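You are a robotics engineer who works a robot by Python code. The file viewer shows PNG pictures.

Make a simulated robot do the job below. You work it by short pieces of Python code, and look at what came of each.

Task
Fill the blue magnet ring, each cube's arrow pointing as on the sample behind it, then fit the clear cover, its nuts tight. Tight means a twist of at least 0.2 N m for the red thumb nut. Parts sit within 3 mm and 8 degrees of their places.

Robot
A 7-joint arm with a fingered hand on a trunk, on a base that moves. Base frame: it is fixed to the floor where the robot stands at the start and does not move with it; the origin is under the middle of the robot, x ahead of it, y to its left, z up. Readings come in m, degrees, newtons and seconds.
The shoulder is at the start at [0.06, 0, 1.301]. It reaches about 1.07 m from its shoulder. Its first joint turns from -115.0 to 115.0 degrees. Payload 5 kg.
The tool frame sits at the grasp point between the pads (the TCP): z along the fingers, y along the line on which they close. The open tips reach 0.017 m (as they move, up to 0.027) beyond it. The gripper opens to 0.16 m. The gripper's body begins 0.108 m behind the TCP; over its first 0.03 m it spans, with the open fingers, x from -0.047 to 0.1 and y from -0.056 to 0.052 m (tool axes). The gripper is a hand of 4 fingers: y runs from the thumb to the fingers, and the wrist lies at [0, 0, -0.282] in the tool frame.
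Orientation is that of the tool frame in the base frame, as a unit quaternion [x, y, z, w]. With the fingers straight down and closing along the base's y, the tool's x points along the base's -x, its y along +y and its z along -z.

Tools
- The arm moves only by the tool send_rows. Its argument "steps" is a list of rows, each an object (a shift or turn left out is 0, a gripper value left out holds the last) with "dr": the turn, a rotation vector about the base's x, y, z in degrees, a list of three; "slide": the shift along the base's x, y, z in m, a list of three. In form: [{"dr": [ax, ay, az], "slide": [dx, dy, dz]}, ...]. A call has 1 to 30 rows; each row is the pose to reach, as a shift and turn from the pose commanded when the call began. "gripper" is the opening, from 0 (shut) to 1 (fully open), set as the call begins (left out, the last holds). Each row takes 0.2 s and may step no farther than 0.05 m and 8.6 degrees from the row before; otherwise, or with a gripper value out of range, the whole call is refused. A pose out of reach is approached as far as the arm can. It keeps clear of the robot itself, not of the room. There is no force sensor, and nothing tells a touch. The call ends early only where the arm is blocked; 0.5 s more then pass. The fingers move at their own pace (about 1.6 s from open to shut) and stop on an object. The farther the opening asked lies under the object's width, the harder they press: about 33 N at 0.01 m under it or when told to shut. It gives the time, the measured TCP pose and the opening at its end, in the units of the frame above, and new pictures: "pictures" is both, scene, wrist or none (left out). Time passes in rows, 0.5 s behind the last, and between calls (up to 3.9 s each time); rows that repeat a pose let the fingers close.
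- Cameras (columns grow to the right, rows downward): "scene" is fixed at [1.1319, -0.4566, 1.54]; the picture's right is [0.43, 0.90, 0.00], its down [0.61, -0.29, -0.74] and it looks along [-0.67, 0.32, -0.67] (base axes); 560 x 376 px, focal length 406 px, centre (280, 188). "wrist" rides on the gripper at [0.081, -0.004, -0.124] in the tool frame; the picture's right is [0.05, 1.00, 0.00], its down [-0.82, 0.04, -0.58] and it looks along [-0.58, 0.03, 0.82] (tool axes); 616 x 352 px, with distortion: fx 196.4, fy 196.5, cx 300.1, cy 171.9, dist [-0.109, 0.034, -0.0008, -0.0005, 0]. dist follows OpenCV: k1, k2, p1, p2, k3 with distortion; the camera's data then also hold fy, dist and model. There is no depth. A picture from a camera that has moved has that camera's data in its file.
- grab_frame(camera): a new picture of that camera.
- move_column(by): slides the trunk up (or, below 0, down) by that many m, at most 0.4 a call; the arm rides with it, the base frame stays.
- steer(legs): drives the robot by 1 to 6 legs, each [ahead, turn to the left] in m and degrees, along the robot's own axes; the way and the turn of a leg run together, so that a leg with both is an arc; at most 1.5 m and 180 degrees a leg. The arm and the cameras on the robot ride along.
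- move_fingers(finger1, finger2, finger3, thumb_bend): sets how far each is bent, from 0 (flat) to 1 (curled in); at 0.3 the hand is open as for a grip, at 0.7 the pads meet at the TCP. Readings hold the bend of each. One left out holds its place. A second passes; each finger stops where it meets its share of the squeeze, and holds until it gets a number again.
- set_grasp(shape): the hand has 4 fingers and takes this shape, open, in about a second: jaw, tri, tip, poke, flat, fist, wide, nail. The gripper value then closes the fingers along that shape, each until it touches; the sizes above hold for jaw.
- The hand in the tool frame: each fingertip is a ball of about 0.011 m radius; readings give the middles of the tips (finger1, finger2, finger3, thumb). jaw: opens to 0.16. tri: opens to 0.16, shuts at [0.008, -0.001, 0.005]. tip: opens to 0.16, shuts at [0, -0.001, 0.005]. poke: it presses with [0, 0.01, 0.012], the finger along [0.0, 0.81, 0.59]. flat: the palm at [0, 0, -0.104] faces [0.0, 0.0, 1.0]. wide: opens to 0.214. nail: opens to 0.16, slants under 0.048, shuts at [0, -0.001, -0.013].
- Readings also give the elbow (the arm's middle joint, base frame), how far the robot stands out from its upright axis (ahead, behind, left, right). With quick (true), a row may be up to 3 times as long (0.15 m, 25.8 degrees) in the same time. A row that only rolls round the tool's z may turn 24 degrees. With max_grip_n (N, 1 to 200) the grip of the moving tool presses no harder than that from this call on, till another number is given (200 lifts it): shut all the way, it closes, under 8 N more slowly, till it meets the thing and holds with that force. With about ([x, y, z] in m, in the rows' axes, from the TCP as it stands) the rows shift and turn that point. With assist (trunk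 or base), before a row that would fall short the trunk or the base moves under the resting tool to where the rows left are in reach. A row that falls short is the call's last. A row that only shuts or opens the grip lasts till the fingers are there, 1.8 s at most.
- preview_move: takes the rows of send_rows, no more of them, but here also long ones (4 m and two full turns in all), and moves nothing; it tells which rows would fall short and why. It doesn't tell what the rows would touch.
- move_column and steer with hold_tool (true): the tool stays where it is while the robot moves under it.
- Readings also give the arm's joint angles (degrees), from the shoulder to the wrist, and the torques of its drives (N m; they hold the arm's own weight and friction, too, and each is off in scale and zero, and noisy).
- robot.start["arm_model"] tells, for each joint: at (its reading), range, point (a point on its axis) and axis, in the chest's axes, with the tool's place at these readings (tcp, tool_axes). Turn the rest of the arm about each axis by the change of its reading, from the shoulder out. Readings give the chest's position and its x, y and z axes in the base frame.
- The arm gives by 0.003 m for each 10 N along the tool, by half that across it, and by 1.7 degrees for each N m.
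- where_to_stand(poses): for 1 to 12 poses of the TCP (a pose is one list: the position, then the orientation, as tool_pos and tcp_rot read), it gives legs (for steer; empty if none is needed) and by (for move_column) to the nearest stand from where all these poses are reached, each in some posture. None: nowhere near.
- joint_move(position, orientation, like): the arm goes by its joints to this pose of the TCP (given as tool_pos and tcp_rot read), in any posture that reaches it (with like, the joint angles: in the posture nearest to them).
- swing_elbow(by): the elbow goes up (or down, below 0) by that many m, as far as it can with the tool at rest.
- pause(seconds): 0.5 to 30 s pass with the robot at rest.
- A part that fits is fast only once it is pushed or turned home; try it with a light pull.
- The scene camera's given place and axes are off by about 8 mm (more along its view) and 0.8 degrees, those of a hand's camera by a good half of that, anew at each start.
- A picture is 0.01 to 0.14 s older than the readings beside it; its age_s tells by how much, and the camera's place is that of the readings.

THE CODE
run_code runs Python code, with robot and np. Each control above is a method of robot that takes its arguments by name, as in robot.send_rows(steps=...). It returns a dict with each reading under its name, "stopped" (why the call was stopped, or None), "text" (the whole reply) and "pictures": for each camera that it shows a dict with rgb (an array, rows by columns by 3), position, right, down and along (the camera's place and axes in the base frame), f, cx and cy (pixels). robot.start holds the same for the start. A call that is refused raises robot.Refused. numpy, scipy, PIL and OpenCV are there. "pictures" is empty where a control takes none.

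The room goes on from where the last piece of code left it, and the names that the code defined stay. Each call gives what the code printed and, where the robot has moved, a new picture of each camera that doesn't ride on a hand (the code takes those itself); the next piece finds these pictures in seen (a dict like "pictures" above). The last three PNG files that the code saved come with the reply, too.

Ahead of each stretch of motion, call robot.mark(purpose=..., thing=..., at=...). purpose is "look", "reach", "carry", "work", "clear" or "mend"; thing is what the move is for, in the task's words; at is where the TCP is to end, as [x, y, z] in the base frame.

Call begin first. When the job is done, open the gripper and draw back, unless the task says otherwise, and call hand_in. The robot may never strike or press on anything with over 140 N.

Request:
begin()

```text
The code runs in /workdir/runs/start0.
time: 0.0
tool_pos: [0.0792, -0.4721, 1.0294]
tcp_rot: [0.0, 1.0, 0.0, 0.001]
width: 0.1602
shape: jaw
bend: [0.3, 0.3, 0.3, 0.3]
fingertips: [[0.0297, 0.0896, 0.0066], [0.0002, 0.0903, 0.0068], [-0.0296, 0.0906, 0.0069], [0.0003, -0.0917, 0.0039]]
joint angles: [73.0, 30.4, -17.1, 117.6, 5.2, 39.5, 159.1]
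joint torques: [1.35, -25.59, -1.83, -8.06, 0.13, 0.0, 0.05]
elbow: [0.1154, -0.2193, 1.6152]
trunk travel left (down, up): [-0.91, 0.08]
robot x, y, heading: [0.0013, -0.0029, 0.1]
stands out: [0.302, 0.302, 0.345, 0.58]
chest position: [0.001, 0.0005, 1.3002]
chest axes: [[1.0, 0.0, 0.0], [0.0, 1.0, 0.0001], [0.0, -0.0001, 1.0]]
at 0 s; pictures: scene
```

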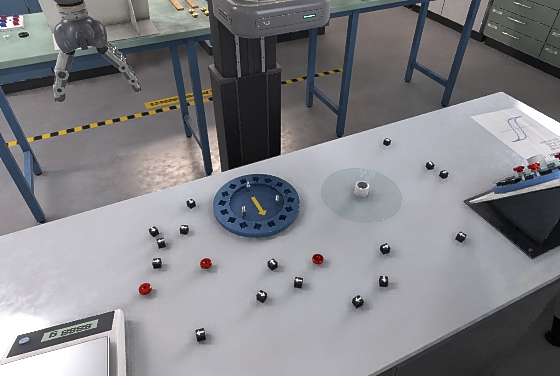

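```python
import json, cv2
from PIL import Image
s=robot.start
for k,v in s.items():
    if k=='pictures':
        for c,p in v.items():
            print(c,{kk:(vv if kk!='rgb' else vv.shape) for kk,vv in p.items()})
    else: print(k,v)
p=s['pictures']['scene']
Image.fromarray(p['rgb']).resize((1680,1128),Image.BICUBIC).save('a.png')
w=robot.grab_frame(camera='wrist')
print(w.keys())
for c,p in w['pictures'].items():
    print(c,{kk:(vv if kk!='rgb' else vv.shape) for kk,vv in p.items()})
    Image.fromarray(p['rgb']).resize((1232,704),Image.BICUBIC).save('w.png')
```

```text
stopped None
text time: 0.0
tool_pos: [0.0792, -0.4721, 1.0294]
tcp_rot: [0.0, 1.0, 0.0, 0.001]
width: 0.1602
shape: jaw
bend: [0.3, 0.3, 0.3, 0.3]
fingertips: [[0.0297, 0.0896, 0.0066], [0.0002, 0.0903, 0.0068], [-0.0296, 0.0906, 0.0069], [0.0003, -0.0917, 0.0039]]
joint angles: [73.0, 30.4, -17.1, 117.6, 5.2, 39.5, 159.1]
joint torques: [1.35, -25.59, -1.83, -8.06, 0.13, 0.0, 0.05]
elbow: [0.1154, -0.2193, 1.6152]
trunk travel left (down, up): [-0.91, 0.08]
robot x, y, heading: [0.0013, -0.0029, 0.1]
stands out: [0.302, 0.302, 0.345, 0.58]
chest position: [0.001, 0.0005, 1.3002]
chest axes: [[1.0, 0.0, 0.0], [0.0, 1.0, 0.0001], [0.0, -0.0001, 1.0]]
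time 0.0
tool_pos [0.0792, -0.4721, 1.0294]
tcp_rot [0.0, 1.0, 0.0, 0.001]
width 0.1602
shape jaw
bend [0.3, 0.3, 0.3, 0.3]
fingertips [[0.0297, 0.0896, 0.0066], [0.0002, 0.0903, 0.0068], [-0.0296, 0.0906, 0.0069], [0.0003, -0.0917, 0.0039]]
joint angles [73.0, 30.4, -17.1, 117.6, 5.2, 39.5, 159.1]
joint torques [1.35, -25.59, -1.83, -8.06, 0.13, 0.0, 0.05]
elbow [0.1154, -0.2193, 1.6152]
trunk travel left (down, up) [-0.91, 0.08]
robot x, y, heading [0.0013, -0.0029, 0.1]
stands out [0.302, 0.302, 0.345, 0.58]
chest position [0.001, 0.0005, 1.3002]
chest axes [[1.0, 0.0, 0.0], [0.0, 1.0, 0.0001], [0.0, -0.0001, 1.0]]
scene {'position': array([ 1.1319, -0.4566,  1.54  ]), 'right': array([0.431 , 0.9024, 0.    ]), 'down': array([ 0.6056, -0.2893, -0.7413]), 'along': array([-0.6689,  0.3195, -0.6711]), 'f': 405.5, 'cx': 280.0, 'cy': 188.0, 'age_s': 0.116, 'rgb': (376, 560, 3)}
wrist {'position': array([-0.0041, -0.4754,  1.1534]), 'right': array([-0.0508,  0.9987, -0.0012]), 'down': array([0.8157, 0.0422, 0.5769]), 'along': array([ 0.5763,  0.0283, -0.8168]), 'f': 196.4, 'cx': 300.1, 'cy': 171.9, 'fy': 196.5, 'dist': array([-0.109 ,  0.034 , -0.0008, -0.0005,  0.    ]), 'model': 'radial', 'age_s': 0.047, 'rgb': (352, 616, 3)}
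arm_model {'at': [73.05, 30.42, -17.07, 117.61, 5.22, 39.48, 159.09], 'range': [[-112.0, 112.0], [-18.0, 155.0], [-147.0, 147.0], [2.0, 147.0], [-164.0, 164.0], [-164.0, 164.0], [-172.0, 172.0]], 'point': [[0.06, 0.0001, -0.0999], [0.06, 0.0001, 0.0001], [0.0771, -0.0561, 0.1002], [0.1155, -0.2218, 0.3146], [0.1068, -0.324, 0.2317], [0.079, -0.471, 0.0102], [0.0789, -0.4711, -0.0598]], 'axis': [[0.0, -0.0001, -1.0], [0.9565, 0.2916, 0.0], [0.1476, -0.4842, 0.8624], [0.9882, 0.0365, -0.1487], [-0.1043, -0.5502, -0.8285], [0.8088, -0.3094, -0.5001], [-0.0001, -0.0007, -1.0]], 'slides': [False, False, False, False, False, False, False], 'tcp': [0.0789, -0.4712, -0.2715], 'tool_axes': [[-1.0, -0.0001, 0.0001], [-0.0001, 1.0, -0.0007], [-0.0001, -0.0007, -1.0]]}
dict_keys(['stopped', 'text', 'taken', 'pictures'])
wrist {'position': array([-0.0041, -0.4754,  1.1534]), 'right': array([-0.0508,  0.9987, -0.0012]), 'down': array([0.8157, 0.0422, 0.5769]), 'along': array([ 0.5763,  0.0283, -0.8168]), 'f': 196.4, 'cx': 300.1, 'cy': 171.9, 'fy': 196.5, 'dist': array([-0.109 ,  0.034 , -0.0008, -0.0005,  0.    ]), 'model': 'radial', 'age_s': 0.047, 'rgb': (352, 616, 3)}
at 0 s; pictures: a.png, w.png
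```

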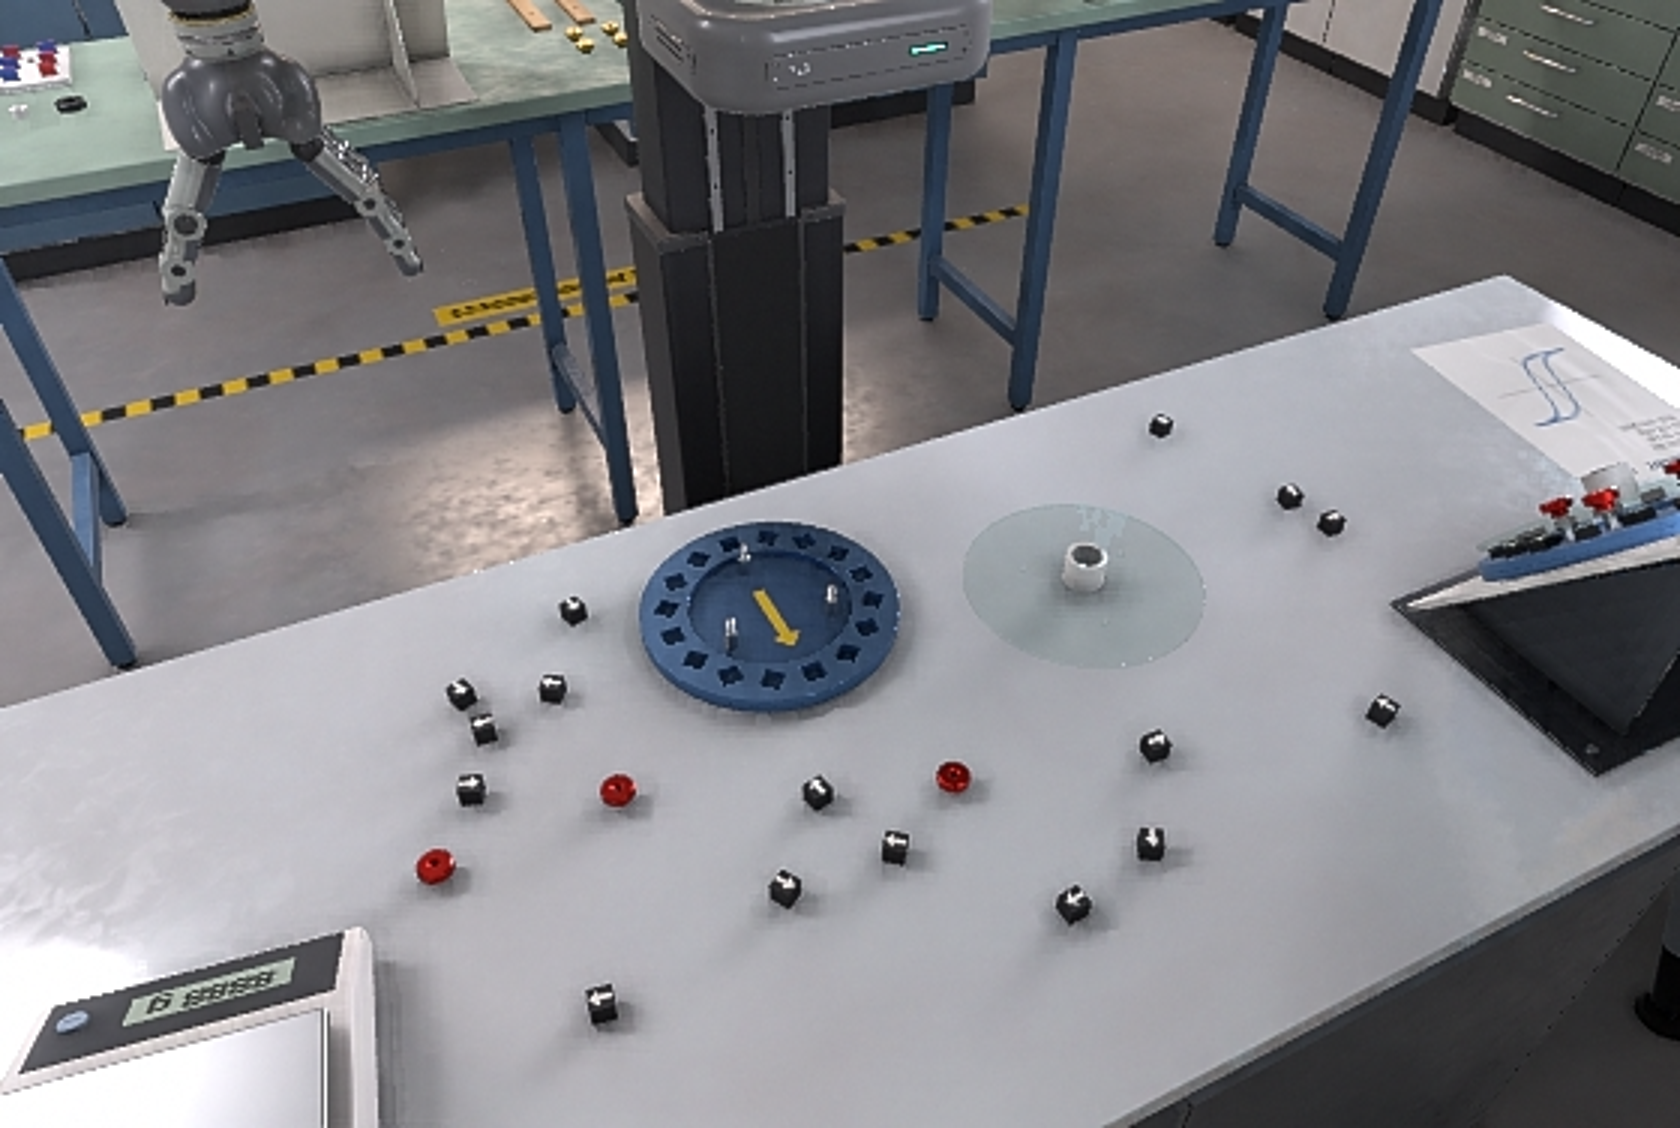

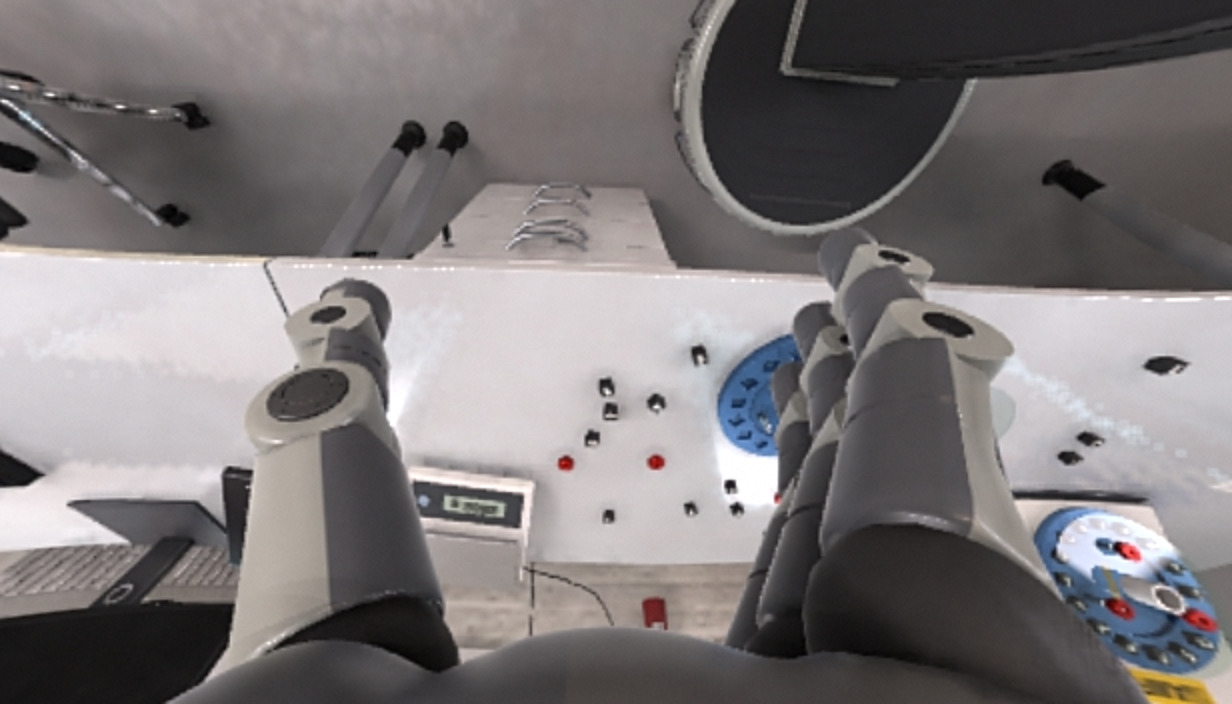

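```python
from scipy.spatial.transform import Rotation as R
np.set_printoptions(precision=4,suppress=True,linewidth=160)
def camR(p): return np.stack([p['right'],p['down'],p['along']],1)
def Kof(p): return np.array([[p['f'],0,p['cx']],[0,p.get('fy',p['f']),p['cy']],[0,0,1.]])
def ray(p,uv):
    uv=np.atleast_2d(np.array(uv,float))
    d=np.array(p.get('dist',np.zeros(5)),float)
    n=cv2.undistortPointsIter(uv[:,None,:],Kof(p),d,None,None,(3,100,1e-10))[:,0]
    v=np.c_[n,np.ones(len(n))]@camR(p).T
    return v/np.linalg.norm(v,axis=1,keepdims=True)
def proj(p,X):
    X=np.atleast_2d(np.array(X,float))
    c=(X-p['position'])@camR(p)
    x=c[:,0]/c[:,2];y=c[:,1]/c[:,2]
    k1,k2,p1,p2,k3=p.get('dist',np.zeros(5))
    r2=x*x+y*y;f=1+k1*r2+k2*r2**2+k3*r2**3
    xd=x*f+2*p1*x*y+p2*(r2+2*x*x);yd=y*f+p1*(r2+2*y*y)+2*p2*x*y
    return np.c_[p['f']*xd+p['cx'],p.get('fy',p['f'])*yd+p['cy']]
def onz(p,uv,z):
    v=ray(p,uv);t=(z-p['position'][2])/v[:,2]
    return p['position']+v*t[:,None]
def tri(obs):
    A=np.zeros((3,3));b=np.zeros(3)
    for p,uv in obs:
        v=ray(p,uv)[0];M=np.eye(3)-np.outer(v,v);A+=M;b+=M@p['position']
    X=np.linalg.solve(A,b)
    return X,[np.round(proj(p,X)[0]-uv,1) for p,uv in obs]
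def grab(cam,n=4):
    ps=[robot.grab_frame(camera=cam)['pictures'][cam] for i in range(n)]
    p=dict(ps[-1]);p['rgb']=np.mean([q['rgb'].astype(np.float32) for q in ps],0)
    return p
def crop(p,x0,y0,x1,y1,s,name=None,gamma=1.0):
    im=np.clip(p['rgb'][y0:y1,x0:x1],0,255).astype(np.float32)
    im=cv2.resize(im,None,fx=s,fy=s,interpolation=cv2.INTER_CUBIC)
    im=(np.clip(im/255,0,1)**gamma*255).astype(np.uint8)
    if name: Image.fromarray(im).save(name)
    return im
S0=grab('scene',12);W0=grab('wrist',12)
pairs={'n1':((145,288.5),(282.5,231.5)),'n2':((205.7,263.5),(327.5,231)),'c1':((191,203),(349.5,177.5)),'c2':((153.5,231),(303,193)),'c3':((184,229),(328,201.5)),'c4':((200.5,334),(304,258)),'c5':((386.5,141.5),(583,182.5)),'c6':((430,165),(545,219.5))}
for k,(a,b) in pairs.items(): print(k,*tri([(S0,a),(W0,b)]))
crop(S0,200,160,320,250,10,'a.png')
crop(S0,440,120,560,260,8,'b.png')
crop(W0,500,235,616,352,8,'c.png')
```

```text
n1 [ 0.5199 -0.5058  0.7501] [array([-0.3,  0.1]), array([0.2, 0. ])]
n2 [ 0.5114 -0.3595  0.7492] [array([-0.4,  0.2]), array([0.3, 0. ])]
c1 [ 0.2926 -0.3318  0.7487] [array([-0.2,  0.1]), array([0.3, 0. ])]
c2 [ 0.3517 -0.4494  0.7486] [array([-0.2,  0.1]), array([0.2, 0. ])]
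c3 [ 0.3797 -0.3763  0.7491] [array([-0.3,  0.2]), array([0.3, 0. ])]
c4 [ 0.6797 -0.4252  0.7475] [array([-0.5,  0.2]), array([0.3, 0. ])]
c5 [0.2813 0.3459 0.7436] [array([ 0.1, -0.3]), array([-0.8, -0.1])]
c6 [0.4434 0.3913 0.7431] [array([-0. ,  0.1]), array([0.2, 0.1])]
at 0 s; pictures: a.png, b.png, c.png
```

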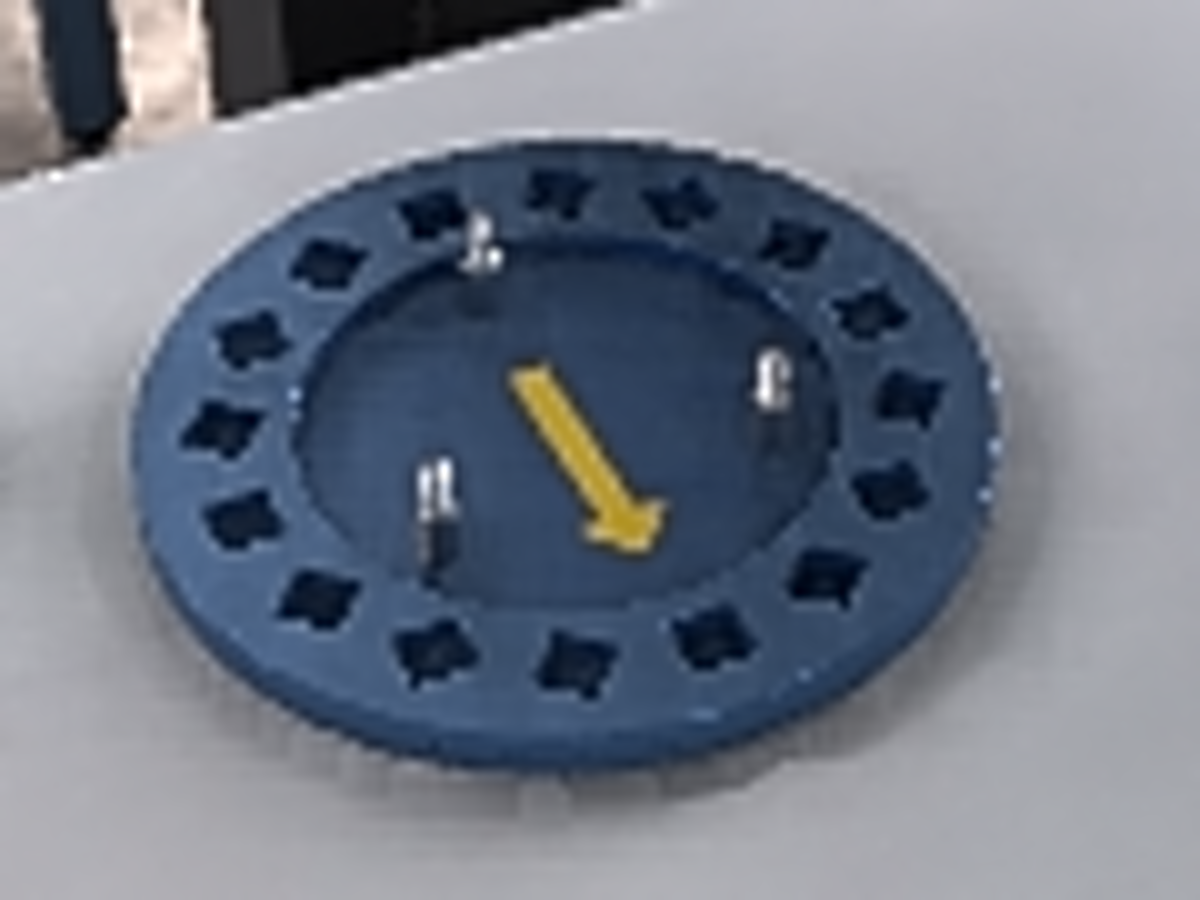

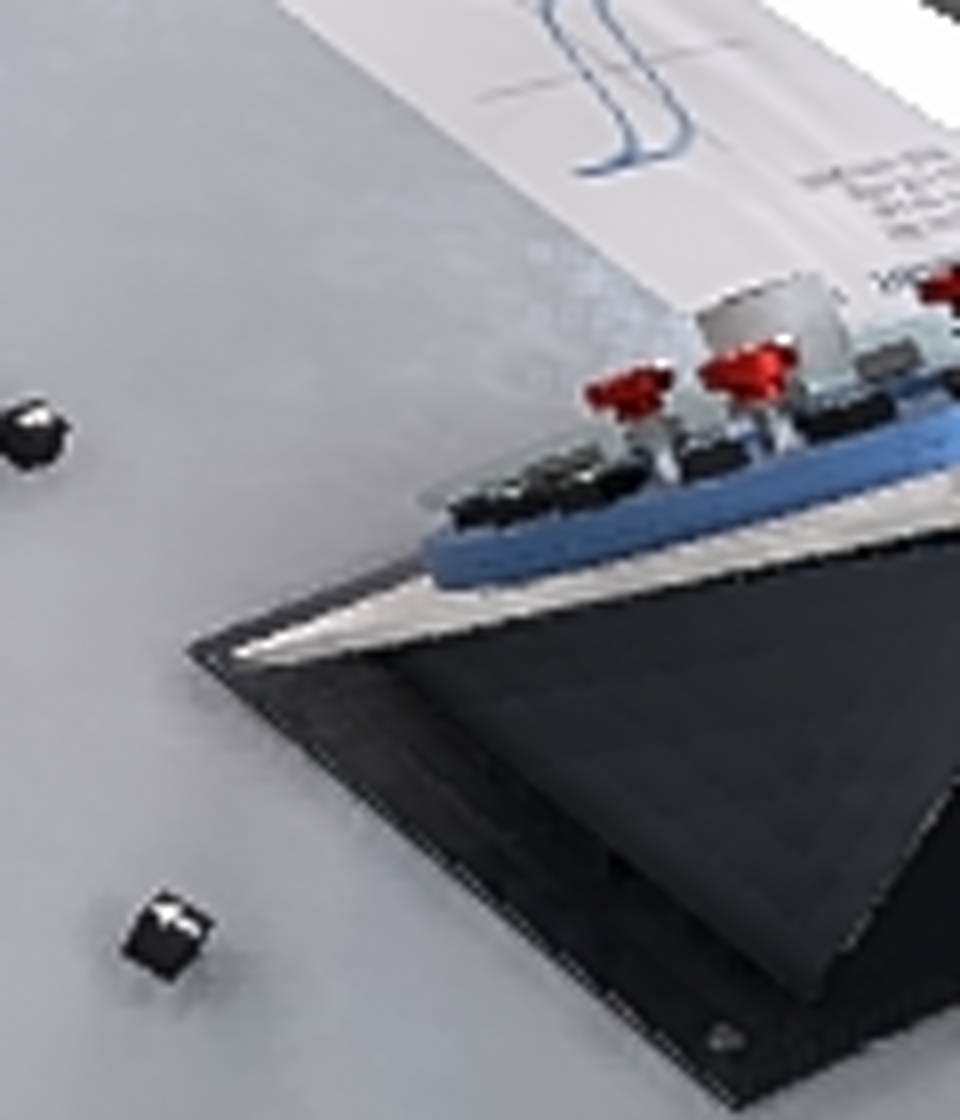

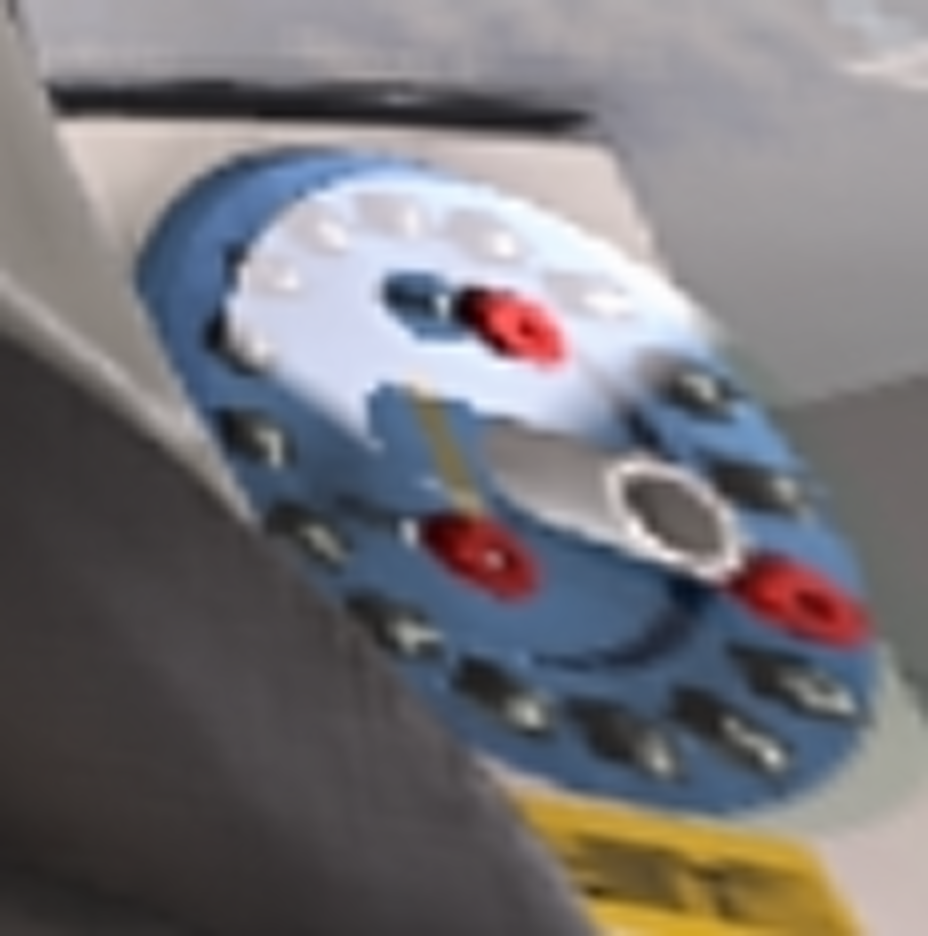

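```python
def ortho(p,c,half,res,z,name=None,gamma=1.0,grid=None,interp=cv2.INTER_CUBIC):
    # top view: picture up = +x, picture left = +y
    hx,hy=(half,half) if np.isscalar(half) else half
    xs=c[0]+hx-np.arange(int(round(2*hx/res)))*res
    ys=c[1]+hy-np.arange(int(round(2*hy/res)))*res
    X,Y=np.meshgrid(xs,ys,indexing='ij')
    uv=proj(p,np.c_[X.ravel(),Y.ravel(),np.full(X.size,z)]).astype(np.float32)
    im=cv2.remap(p['rgb'].astype(np.float32),uv[:,0].reshape(X.shape),uv[:,1].reshape(X.shape),interp)
    im=(np.clip(im/255,0,1)**gamma*255).astype(np.uint8)
    if grid:
        for gx in np.arange(np.ceil(xs[-1]/grid),np.floor(xs[0]/grid)+1)*grid:
            r=int(round((xs[0]-gx)/res));cv2.line(im,(0,r),(12,r),(255,0,0),1);cv2.putText(im,'%.3f'%gx,(14,r+4),0,0.4,(255,0,0),1)
        for gy in np.arange(np.ceil(ys[-1]/grid),np.floor(ys[0]/grid)+1)*grid:
            r=int(round((ys[0]-gy)/res));cv2.line(im,(r,0),(r,12),(255,0,0),1);cv2.putText(im,'%.3f'%gy,(r-18,24),0,0.4,(255,0,0),1)
    if name: Image.fromarray(im).save(name)
    return im
ortho(S0,(0.55,0),(0.4,0.7),0.001,0.755,'a.png',grid=0.1)
ortho(S0,(0.39,-0.17),0.15,0.0003,0.752,'b.png',grid=0.05)
cubes_px=[(191,203),(153.5,231),(184,229),(161,243),(157,263),(200.5,334),(272.5,264),(298.5,282),(261.5,296),(385,248.5),(383.5,281),(358,301),(461,236.5),(386.7,141.5),(430,165),(443.5,174)]
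print(onz(S0,cubes_px,0.748))
print(onz(S0,[(145,288.5),(205.7,263.5),(318,259),(361.5,195),(256.5,204)],0.748))
```

```text
[[ 0.2916 -0.331   0.748 ]
 [ 0.3511 -0.4489  0.748 ]
 [ 0.3785 -0.3753  0.748 ]
 [ 0.3998 -0.4408  0.748 ]
 [ 0.4581 -0.4642  0.748 ]
 [ 0.6799 -0.4242  0.748 ]
 [ 0.5811 -0.2135  0.748 ]
 [ 0.6538 -0.1807  0.748 ]
 [ 0.6511 -0.2731  0.748 ]
 [ 0.6588  0.0601  0.748 ]
 [ 0.7364 -0.0014  0.748 ]
 [ 0.7554 -0.0844  0.748 ]
 [ 0.7107  0.2603  0.748 ]
 [ 0.2874  0.3408  0.748 ]
 [ 0.4472  0.3866  0.748 ]
 [ 0.4988  0.3941  0.748 ]]
[[ 0.5183 -0.5054  0.748 ]
 [ 0.5102 -0.3584  0.748 ]
 [ 0.6152 -0.1071  0.748 ]
 [ 0.4697  0.1177  0.748 ]
 [ 0.3742 -0.1673  0.748 ]]
at 0 s; pictures: a.png, b.png
```

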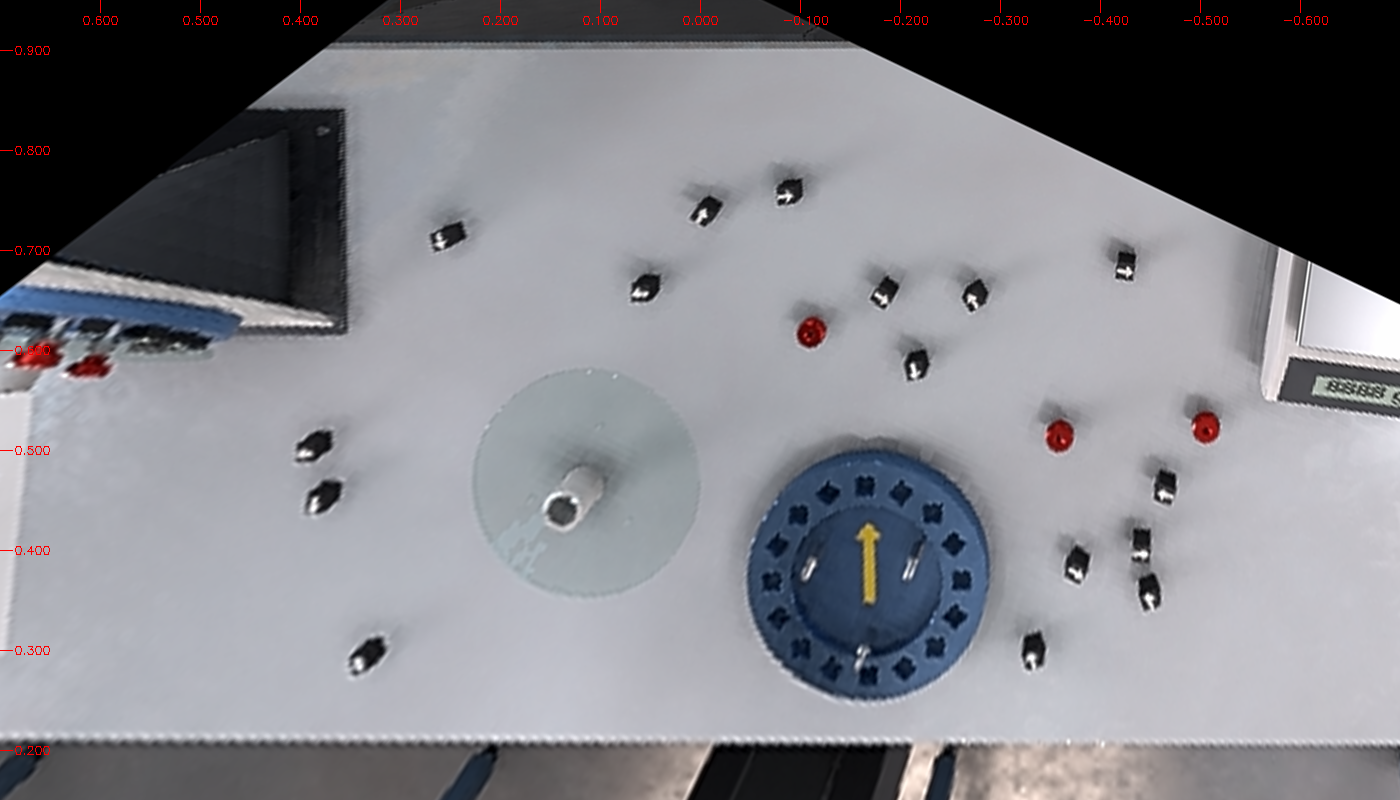

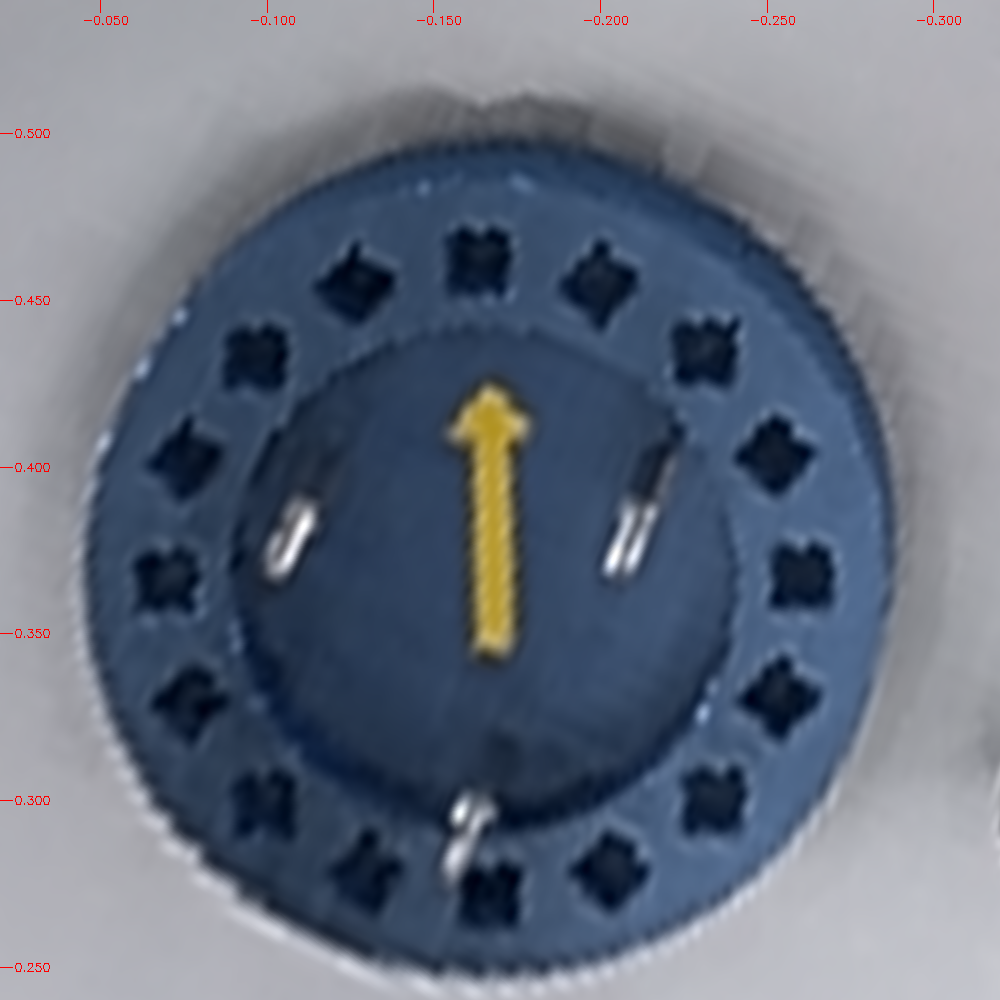

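```python
print('knob',tri([(S0,(440+765/8,120+298/8)),(W0,(500+675/8,235+520/8))]))
for nm,a in {'nutA':(440+630/8,120+385/8),'nutB':(440+750/8,120+362/8)}.items():
    for b in [(500+520/8,235+330/8),(500+488/8,235+555/8),(500+808/8,235+600/8)]:
        print(nm,b,tri([(S0,a),(W0,b)]))
am=robot.start['arm_model']
def fk(q,chest=np.array([0.001,0.0005,1.3002])):
    Rm=np.eye(3);t=np.zeros(3);pts=[]
    for i in range(7):
        a=np.array(am['axis'][i]);a=a/np.linalg.norm(a);p=np.array(am['point'][i])
        pts.append(Rm@p+t+chest)
        Ri=R.from_rotvec(a*np.radians(q[i]-am['at'][i])).as_matrix()
        t=Rm@(p-Ri@p)+t;Rm=Rm@Ri
    return Rm@np.array(am['tcp'])+t+chest,Rm@np.array(am['tool_axes']).T,np.array(pts)
def Rtool(yaw): return R.from_euler('z',yaw,degrees=True)*R.from_quat([0,1,0,0])
print(fk([0,40,0,90,0,50,0])[:2])
for c in [(0.68,-0.424,0.75),(0.755,-0.084,0.75),(0.711,0.26,0.75),(0.287,0.34,0.75),(0.27,-0.17,0.76)]:
    r=robot.where_to_stand(poses=[list(c)+list(Rtool(0).as_quat())])
    print(c,r['text'])
r=robot.preview_move(steps=[{'slide':[0.29,0.30,-0.17]},{'slide':[0.48,0.95,-0.04]}])
print(r['text'])
```

```text
knob (array([0.6606, 0.5115, 0.8866]), [array([ 0.1, -0.2]), array([-0.4, -0.2])])
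nutA (565.0, 276.25) (array([0.6343, 0.5109, 0.8307]), [array([ 0.1, -0.2]), array([-0.4, -0.2])])
nutA (561.0, 304.375) (array([0.6741, 0.4325, 0.8971]), [array([ 1.4, -3.1]), array([-5.3, -2.7])])
nutA (601.0, 310.0) (array([0.649 , 0.4754, 0.8906]), [array([  4.2, -11.1]), array([-24.8, -11.5])])
nutB (565.0, 276.25) (array([0.6507, 0.5448, 0.8293]), [array([-1.4,  3.1]), array([5.4, 2.4])])
nutB (561.0, 304.375) (array([0.6902, 0.4617, 0.8975]), [array([-0. ,  0.1]), array([0.3, 0.2])])
nutB (601.0, 310.0) (array([0.6651, 0.5081, 0.8903]), [array([ 3.2, -8. ]), array([-17.9,  -8.4])])
(array([0.7044, 0.0441, 1.0731]), array([[ 0.3647,  0.9214,  0.1344],
       [ 0.9107, -0.383 ,  0.1546],
       [ 0.1939,  0.0661, -0.9788]]))
(0.68, -0.424, 0.75) legs: [[0.15, 0.0]]
by: -0.2
(0.755, -0.084, 0.75) legs: [[0.15, 0.0]]
by: 0.0
(0.711, 0.26, 0.75) legs: [[0.15, 0.0]]
by: 0.0
(0.287, 0.34, 0.75) legs: []
by: 0.0
(0.27, -0.17, 0.76) legs: []
by: 0.0
would fall short: row 2 (row 2: the arm would meet the robot's body; short by 0.497 m and 0.0 degrees; another posture of the arm reaches the last pose; with assist the robot looks for a place from which the rows are in reach)
fingertips at the last pose, as now bent (base frame): [[0.529, 0.569, 0.982], [0.559, 0.569, 0.982], [0.589, 0.569, 0.982], [0.559, 0.387, 0.986]]
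at 0 s; pictures: scene
```

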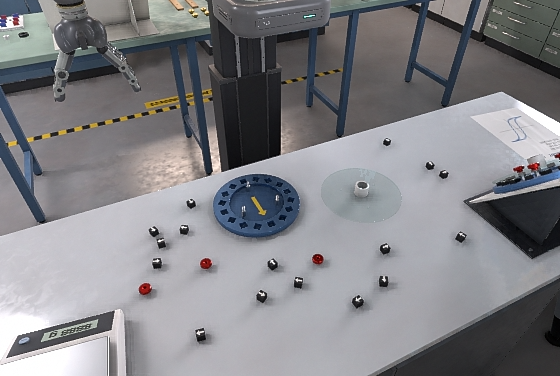

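```python
P0=np.array(robot.start['tool_pos'])
def pv(wps,P=None,R0=None,show=True):
    P=P0 if P is None else P; R0=Rtool(0) if R0 is None else R0
    steps=[{'slide':list(map(float,np.array(p)-P)),'dr':list(map(float,(((Rtool(y) if np.isscalar(y) else y))*R0.inv()).as_rotvec(degrees=True)))} for p,y in wps]
    r=robot.preview_move(steps=steps)
    if show: print(r['text'].split('\nfingertips')[0])
    return r
ring=(0.37,-0.17,0.86)
r=pv([(ring,0)]);print(r.keys())
pv([(ring,0),((0.45,0.1,0.92),0),((0.5,0.3,0.95),0),((0.56,0.48,0.97),0)])
pv([(ring,30),((0.45,0.1,0.92),30),((0.5,0.3,0.95),30),((0.56,0.48,0.97),30)])
for c in [(0.68,-0.424,0.755),(0.755,-0.084,0.755),(0.711,0.26,0.755),(0.287,0.34,0.755),(0.27,-0.17,0.76),(0.5,0.39,0.755)]:
    print(c);pv([(ring,0),((0.5,-0.1,0.86),0),(c,0)])
```

```text
every row is in reach
dict_keys(['stopped', 'text', 'every row is in reach', 'fingertips at the last pose, as now bent (base frame)', 'pictures'])
would fall short: row 2, 3, 4 (row 2: the arm would meet the robot's body; short by 0.094 m and 0.0 degrees; another posture of the arm reaches the last pose; with assist the robot looks for a place from which the rows are in reach)
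would fall short: row 3, 4 (row 3: the arm would meet the robot's body; short by 0.091 m and 0.0 degrees; another posture of the arm reaches the last pose; with assist the robot looks for a place from which the rows are in reach)
(0.68, -0.424, 0.755)
would fall short: row 3 (row 3: the arm would meet the robot's body; short by 0.177 m and 0.0 degrees; the last pose is in reach with the trunk moved by -0.05 m; with assist the robot looks for a place from which the rows are in reach)
(0.755, -0.084, 0.755)
would fall short: row 3 (row 3: the arm would meet the robot's body; short by 0.24 m and 0.0 degrees; another posture of the arm reaches the last pose; with assist the robot looks for a place from which the rows are in reach)
(0.711, 0.26, 0.755)
would fall short: row 3 (row 3: the arm would meet the robot's body; short by 0.401 m and 0.0 degrees; another posture of the arm reaches the last pose; with assist the robot looks for a place from which the rows are in reach)
(0.287, 0.34, 0.755)
would fall short: row 3 (row 3: the arm would meet the robot's body; short by 0.44 m and 0.0 degrees; another posture of the arm reaches the last pose; with assist the robot looks for a place from which the rows are in reach)
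(0.27, -0.17, 0.76)
every row is in reach
(0.5, 0.39, 0.755)
would fall short: row 3 (row 3: the arm would meet the robot's body; short by 0.464 m and 0.0 degrees; another posture of the arm reaches the last pose; with assist the robot looks for a place from which the rows are in reach)
at 0 s; pictures: scene
```

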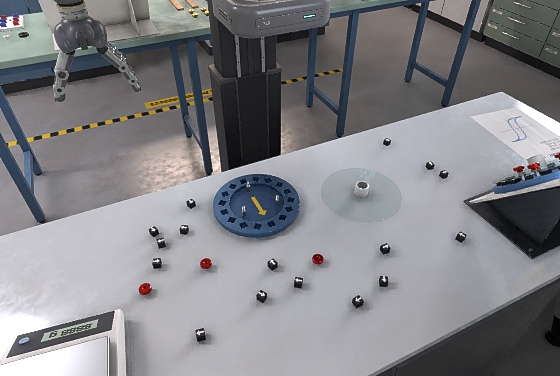

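```python
for uv in [(237,37),(328,26),(232,15),(329,0)]:
    v=ray(S0,uv)[0]
    print(uv,[np.round(S0['position']+v*(x-S0['position'][0])/v[0],3) for x in (0.12,0.16,0.2)])
def pvy(wps,show=True,P=None,y0=0):
    P=P0 if P is None else P
    out=[];pp,yy=np.array(P),y0
    for p,y in wps:
        n=int(max(1,np.ceil(abs(y-yy)/60)))
        for i in range(1,n+1): out.append((pp+(np.array(p)-pp)*i/n,yy+(y-yy)*i/n))
        pp,yy=np.array(p),y
    return pv(out,P=P,R0=Rtool(y0),show=show)
pvy([(ring,180),((0.56,0.48,0.97),360)])
for c in [(0.68,-0.424,0.755),(0.755,-0.084,0.755),(0.736,0,0.755),(0.711,0.26,0.755),(0.287,0.34,0.755),(0.27,-0.17,0.76),(0.5,0.39,0.755)]:
    print(c);pvy([(ring,180),((0.5,-0.1,0.86),240),(c,240)])
for y in (60,90,135,270,315,360,380):
    print(y);pvy([(ring,y),((0.27,-0.17,0.84),y),((0.27,-0.17,0.76),y)])
```

```text
(237, 37) [array([ 0.12 , -0.1  ,  1.115]), array([ 0.16 , -0.114,  1.132]), array([ 0.2  , -0.128,  1.148])]
(328, 26) [array([0.12 , 0.181, 1.099]), array([0.16 , 0.156, 1.116]), array([0.2  , 0.131, 1.134])]
(232, 15) [array([ 0.12 , -0.109,  1.173]), array([ 0.16 , -0.123,  1.187]), array([ 0.2  , -0.136,  1.202])]
(329, 0) [array([0.12 , 0.178, 1.171]), array([0.16 , 0.153, 1.185]), array([0.2  , 0.128, 1.2  ])]
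would fall short: row 4, 5, 6 (row 4: the arm would meet the robot's body; short by 0.086 m and 114.0 degrees; another posture of the arm reaches the last pose; with assist the robot looks for a place from which the rows are in reach)
(0.68, -0.424, 0.755)
would fall short: row 4, 5 (row 4: the arm would meet the robot's body; short by 0.053 m and 108.0 degrees; the last pose is in reach with the trunk moved by -0.05 m; with assist the robot looks for a place from which the rows are in reach)
(0.755, -0.084, 0.755)
would fall short: row 4, 5 (row 4: the arm would meet the robot's body; short by 0.053 m and 108.0 degrees; another posture of the arm reaches the last pose; with assist the robot looks for a place from which the rows are in reach)
(0.736, 0, 0.755)
would fall short: row 4, 5 (row 4: the arm would meet the robot's body; short by 0.053 m and 108.0 degrees; another posture of the arm reaches the last pose; with assist the robot looks for a place from which the rows are in reach)
(0.711, 0.26, 0.755)
would fall short: row 4, 5 (row 4: the arm would meet the robot's body; short by 0.053 m and 108.0 degrees; another posture of the arm reaches the last pose; with assist the robot looks for a place from which the rows are in reach)
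(0.287, 0.34, 0.755)
would fall short: row 4, 5 (row 4: the arm would meet the robot's body; short by 0.053 m and 108.0 degrees; another posture of the arm reaches the last pose; with assist the robot looks for a place from which the rows are in reach)
(0.27, -0.17, 0.76)
would fall short: row 4, 5 (row 4: the arm would meet the robot's body; short by 0.053 m and 108.0 degrees; another posture of the arm reaches the last pose; with assist the robot looks for a place from which the rows are in reach)
(0.5, 0.39, 0.755)
would fall short: row 4, 5 (row 4: the arm would meet the robot's body; short by 0.053 m and 108.0 degrees; another posture of the arm reaches the last pose; with assist the robot looks for a place from which the rows are in reach)
60
every row is in reach
90
every row is in reach
135
every row is in reach
270
would fall short: row 4, 5, 6, 7 (row 4: the arm would meet the robot's body; short by 0.027 m and 91.0 degrees; another posture of the arm reaches the last pose; with assist the robot looks for a place from which the rows are in reach)
315
would fall short: row 4, 5, 6, 7, 8 (row 4: the arm would meet the robot's body; short by 0.021 m and 86.0 degrees; another posture of the arm reaches the last pose; with assist the robot looks for a place from which the rows are in reach)
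360
would fall short: row 4, 5, 6 (row 4: the arm would meet the robot's body; short by 0.014 m and 57.0 degrees; another posture of the arm reaches the last pose; with assist the robot looks for a place from which the rows are in reach)
380
would fall short: row 4, 5, 6 (row 4: the arm would meet the robot's body; short by 0.015 m and 71.0 degrees; another posture of the arm reaches the last pose; with assist the robot looks for a place from which the rows are in reach)
at 0 s; pictures: scene
```

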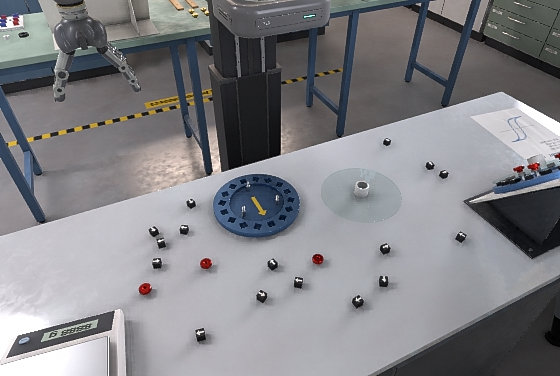

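```python
def pvy(wps,show=True,P=None,y0=0):
    P=P0 if P is None else P
    steps=[{'slide':list(map(float,np.array(p)-P)),'dr':[0,0,float(y-y0)]} for p,y in wps]
    r=robot.preview_move(steps=steps)
    if show: print(r['text'].split('\nfingertips')[0])
    return r
pvy([(ring,180),((0.56,0.48,0.97),360)])
for c in [(0.68,-0.424,0.755),(0.755,-0.084,0.755),(0.736,0,0.755),(0.711,0.26,0.755),(0.287,0.34,0.755),(0.27,-0.17,0.76),(0.5,0.39,0.755)]:
    print(c);pvy([(ring,180),((0.5,-0.1,0.86),240),(c,240)])
for y in (45,60,90,135,180,270,315,360,380):
    print(y);pvy([(ring,y),((0.27,-0.17,0.84),y),((0.27,-0.17,0.76),y)])
```

```text
every row is in reach
(0.68, -0.424, 0.755)
would fall short: row 3 (row 3: the arm is stretched; short by 0.011 m and 0.0 degrees; the last pose is in reach with the trunk moved by -0.05 m; with assist the robot looks for a place from which the rows are in reach)
(0.755, -0.084, 0.755)
every row is in reach
(0.736, 0, 0.755)
every row is in reach
(0.711, 0.26, 0.755)
every row is in reach
(0.287, 0.34, 0.755)
every row is in reach
(0.27, -0.17, 0.76)
every row is in reach
(0.5, 0.39, 0.755)
every row is in reach
45
every row is in reach
60
every row is in reach
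90
every row is in reach
135
every row is in reach
180
every row is in reach
270
every row is in reach
315
every row is in reach
360
every row is in reach
380
every row is in reach
at 0 s; pictures: scene
```

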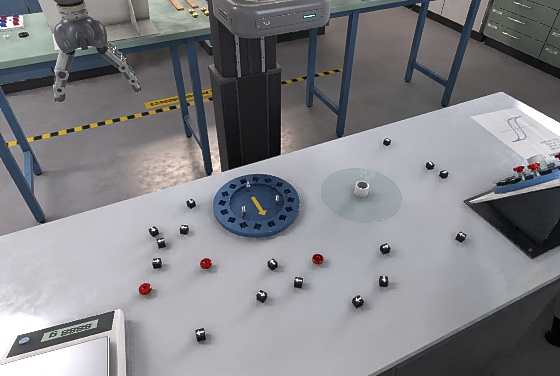

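```python
class St: pass
st=St(); st.P=P0.copy(); st.yaw=0.0; st.last=None
LOG=[]
def brief(r):
    print('t',r['time'],'pos',r['tool_pos'],'yaw %.2f'%yaw_of(r),'tilt',np.round(tilt_of(r),2),'w',r['width'],'q',r['joint angles'],'stopped',r['stopped'])
def yaw_of(r):
    M=R.from_quat(r['tcp_rot']).as_matrix()
    y=np.degrees(np.arctan2(-M[1,0],-M[0,0]))
    return y+360*np.round((st.yaw-y)/360)
def tilt_of(r):
    M=R.from_quat(r['tcp_rot']).as_matrix(); return np.degrees(M[:2,2])
def send(poses,**kw):
    # poses: list of (xyz,yaw) absolute commanded
    r=None
    for i in range(0,len(poses),30):
        ch=poses[i:i+30]
        steps=[{'slide':[float(v) for v in np.array(p)-st.P],'dr':[0.,0.,float(y-st.yaw)]} for p,y in ch]
        r=robot.send_rows(steps=steps,**kw)
        st.P=np.array(ch[-1][0],float);st.yaw=float(ch[-1][1]);st.last=r
        if r['stopped']:
            print('STOPPED',r['text']);break
    return r
def path(wps,yaw,vmax=0.046,wmax=8.3,blend=0.04,v0=0.015,v1=0.012,acc=0.014,yfrac=(0.0,1.0),start=None):
    # rounded polyline from the commanded pose through wps, yaw spread along the way, eased speed
    P,y0=(st.P,st.yaw) if start is None else start
    pts=[np.array(P,float)]+[np.array(w,float) for w in wps]
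    d=[pts[0]]
    for i in range(1,len(pts)-1):
        a,b,c=pts[i-1],pts[i],pts[i+1]
        la,lc=np.linalg.norm(b-a),np.linalg.norm(c-b)
        ra=min(blend,la*(0.5 if i>1 else 0.6));rc=min(blend,lc*(0.5 if i<len(pts)-2 else 0.6))
        A=b+(a-b)/max(la,1e-9)*ra;C=b+(c-b)/max(lc,1e-9)*rc
        for t in np.linspace(0,1,15): d.append((1-t)**2*A+2*t*(1-t)*b+t*t*C)
    d.append(pts[-1]);d=np.array(d)
    s=np.r_[0,np.cumsum(np.linalg.norm(np.diff(d,axis=0),axis=1))];L=max(s[-1],1e-6)
    u=np.linspace(0,1,801)
    X=np.stack([np.interp(u*L,s,d[:,k]) for k in range(3)],1)
    f=np.clip((u-yfrac[0])/(yfrac[1]-yfrac[0]),0,1)
    Y=y0+(yaw-y0)*f
    ds=L/800;dy=np.abs(np.diff(Y));um=(u[1:]+u[:-1])/2
    v=np.minimum(vmax,np.minimum(np.sqrt(v0**2*.25+2*acc*um*L),np.sqrt(v1**2*.25+2*acc*(1-um)*L)))
    dt=np.maximum(ds/v,dy/wmax);T=np.r_[0,np.cumsum(dt)]
    n=max(1,int(np.ceil(T[-1]-1e-6)))
    tt=np.linspace(0,T[-1],n+1)[1:]
    return [(np.array([np.interp(t,T,X[:,k]) for k in range(3)]),float(np.interp(t,T,Y))) for t in tt]
def snap(tag,n=6):
    p=grab('wrist',n);p['tag']=tag;p['read']={k:v for k,v in st.last.items() if k not in('pictures','text')};p['cmd']=(st.P.copy(),st.yaw)
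    LOG.append(p);return p
robot.mark(purpose='look',thing='the sample, passing over the blue magnet ring',at=[0.58,0.52,0.935])
r=robot.set_grasp(shape='tip');print(r['text'])
r=robot.move_column(by=-0.1);print(r['text'])
st.P=np.array(r['tool_pos'])
ps=path([(0.25,-0.36,0.91),(0.39,-0.165,0.84)],180,blend=0.15)
print(len(ps))
pvy([ps[len(ps)//2],ps[-1],((0.5,0.2,0.93),280),((0.58,0.52,0.935),360)],P=st.P)
```

```text
time: 0.9
tool_pos: [0.0792, -0.4721, 1.0294]
tcp_rot: [0.0, 1.0, 0.0, 0.001]
width: 0.1602
shape: tip
bend: [0.03, 0.3, 0.03, 0.25]
fingertips: [[0.0306, 0.1225, -0.0134], [0.0002, 0.0903, 0.0068], [-0.0292, 0.1226, -0.0134], [-0.0001, -0.0925, 0.004]]
joint angles: [73.0, 30.4, -17.1, 117.6, 5.2, 39.5, 159.1]
joint torques: [1.25, -25.64, -2.28, -8.01, 0.12, 0.02, 0.01]
elbow: [0.1154, -0.2193, 1.6152]
trunk travel left (down, up): [-0.91, 0.08]
robot x, y, heading: [0.0013, -0.0029, 0.1]
stands out: [0.302, 0.302, 0.345, 0.58]
chest position: [0.001, 0.0004, 1.3001]
chest axes: [[1.0, 0.0, 0.0], [0.0, 1.0, 0.0001], [0.0, -0.0001, 1.0]]
time: 2.7
tool_pos: [0.0789, -0.4711, 0.9304]
tcp_rot: [0.0, 1.0, 0.0, 0.001]
width: 0.1602
shape: tip
bend: [0.03, 0.3, 0.03, 0.3]
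fingertips: [[0.0303, 0.1225, -0.0124], [-0.0009, 0.0898, 0.006], [-0.0301, 0.122, -0.0122], [-0.0001, -0.0925, 0.004]]
joint angles: [72.9, 30.3, -17.3, 117.6, 5.3, 39.6, 159.0]
joint torques: [1.41, -25.49, -1.7, -8.32, 0.29, -0.07, 0.04]
elbow: [0.1136, -0.223, 1.5156]
trunk travel left (down, up): [-0.81, 0.18]
robot x, y, heading: [0.0013, -0.0029, 0.1]
stands out: [0.302, 0.302, 0.345, 0.58]
chest position: [-0.0006, -0.0011, 1.2008]
chest axes: [[1.0, 0.0, 0.0], [0.0, 1.0, 0.0002], [0.0, -0.0002, 1.0]]
23
every row is in reach
at 3 s; pictures: scene
```

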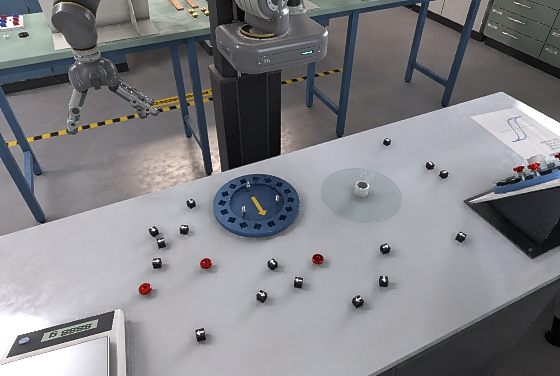

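```python
r=send(ps);brief(r);print(st.P)
W1=snap('ring1',10);S1=grab('scene',6)
crop(W1,0,0,616,352,2.5,'a.png')
crop(W1,190,0,420,230,5,'b.png')
```

```text
t 7.7 pos [0.3909, -0.1644, 0.8397] yaw 180.11 tilt [-0.11  0.23] w 0.1602 q [40.6, 35.3, 14.8, 134.0, -40.0, 16.6, 92.4] stopped None
[ 0.39  -0.165  0.84 ]
at 8 s; pictures: scene, a.png, b.png
```

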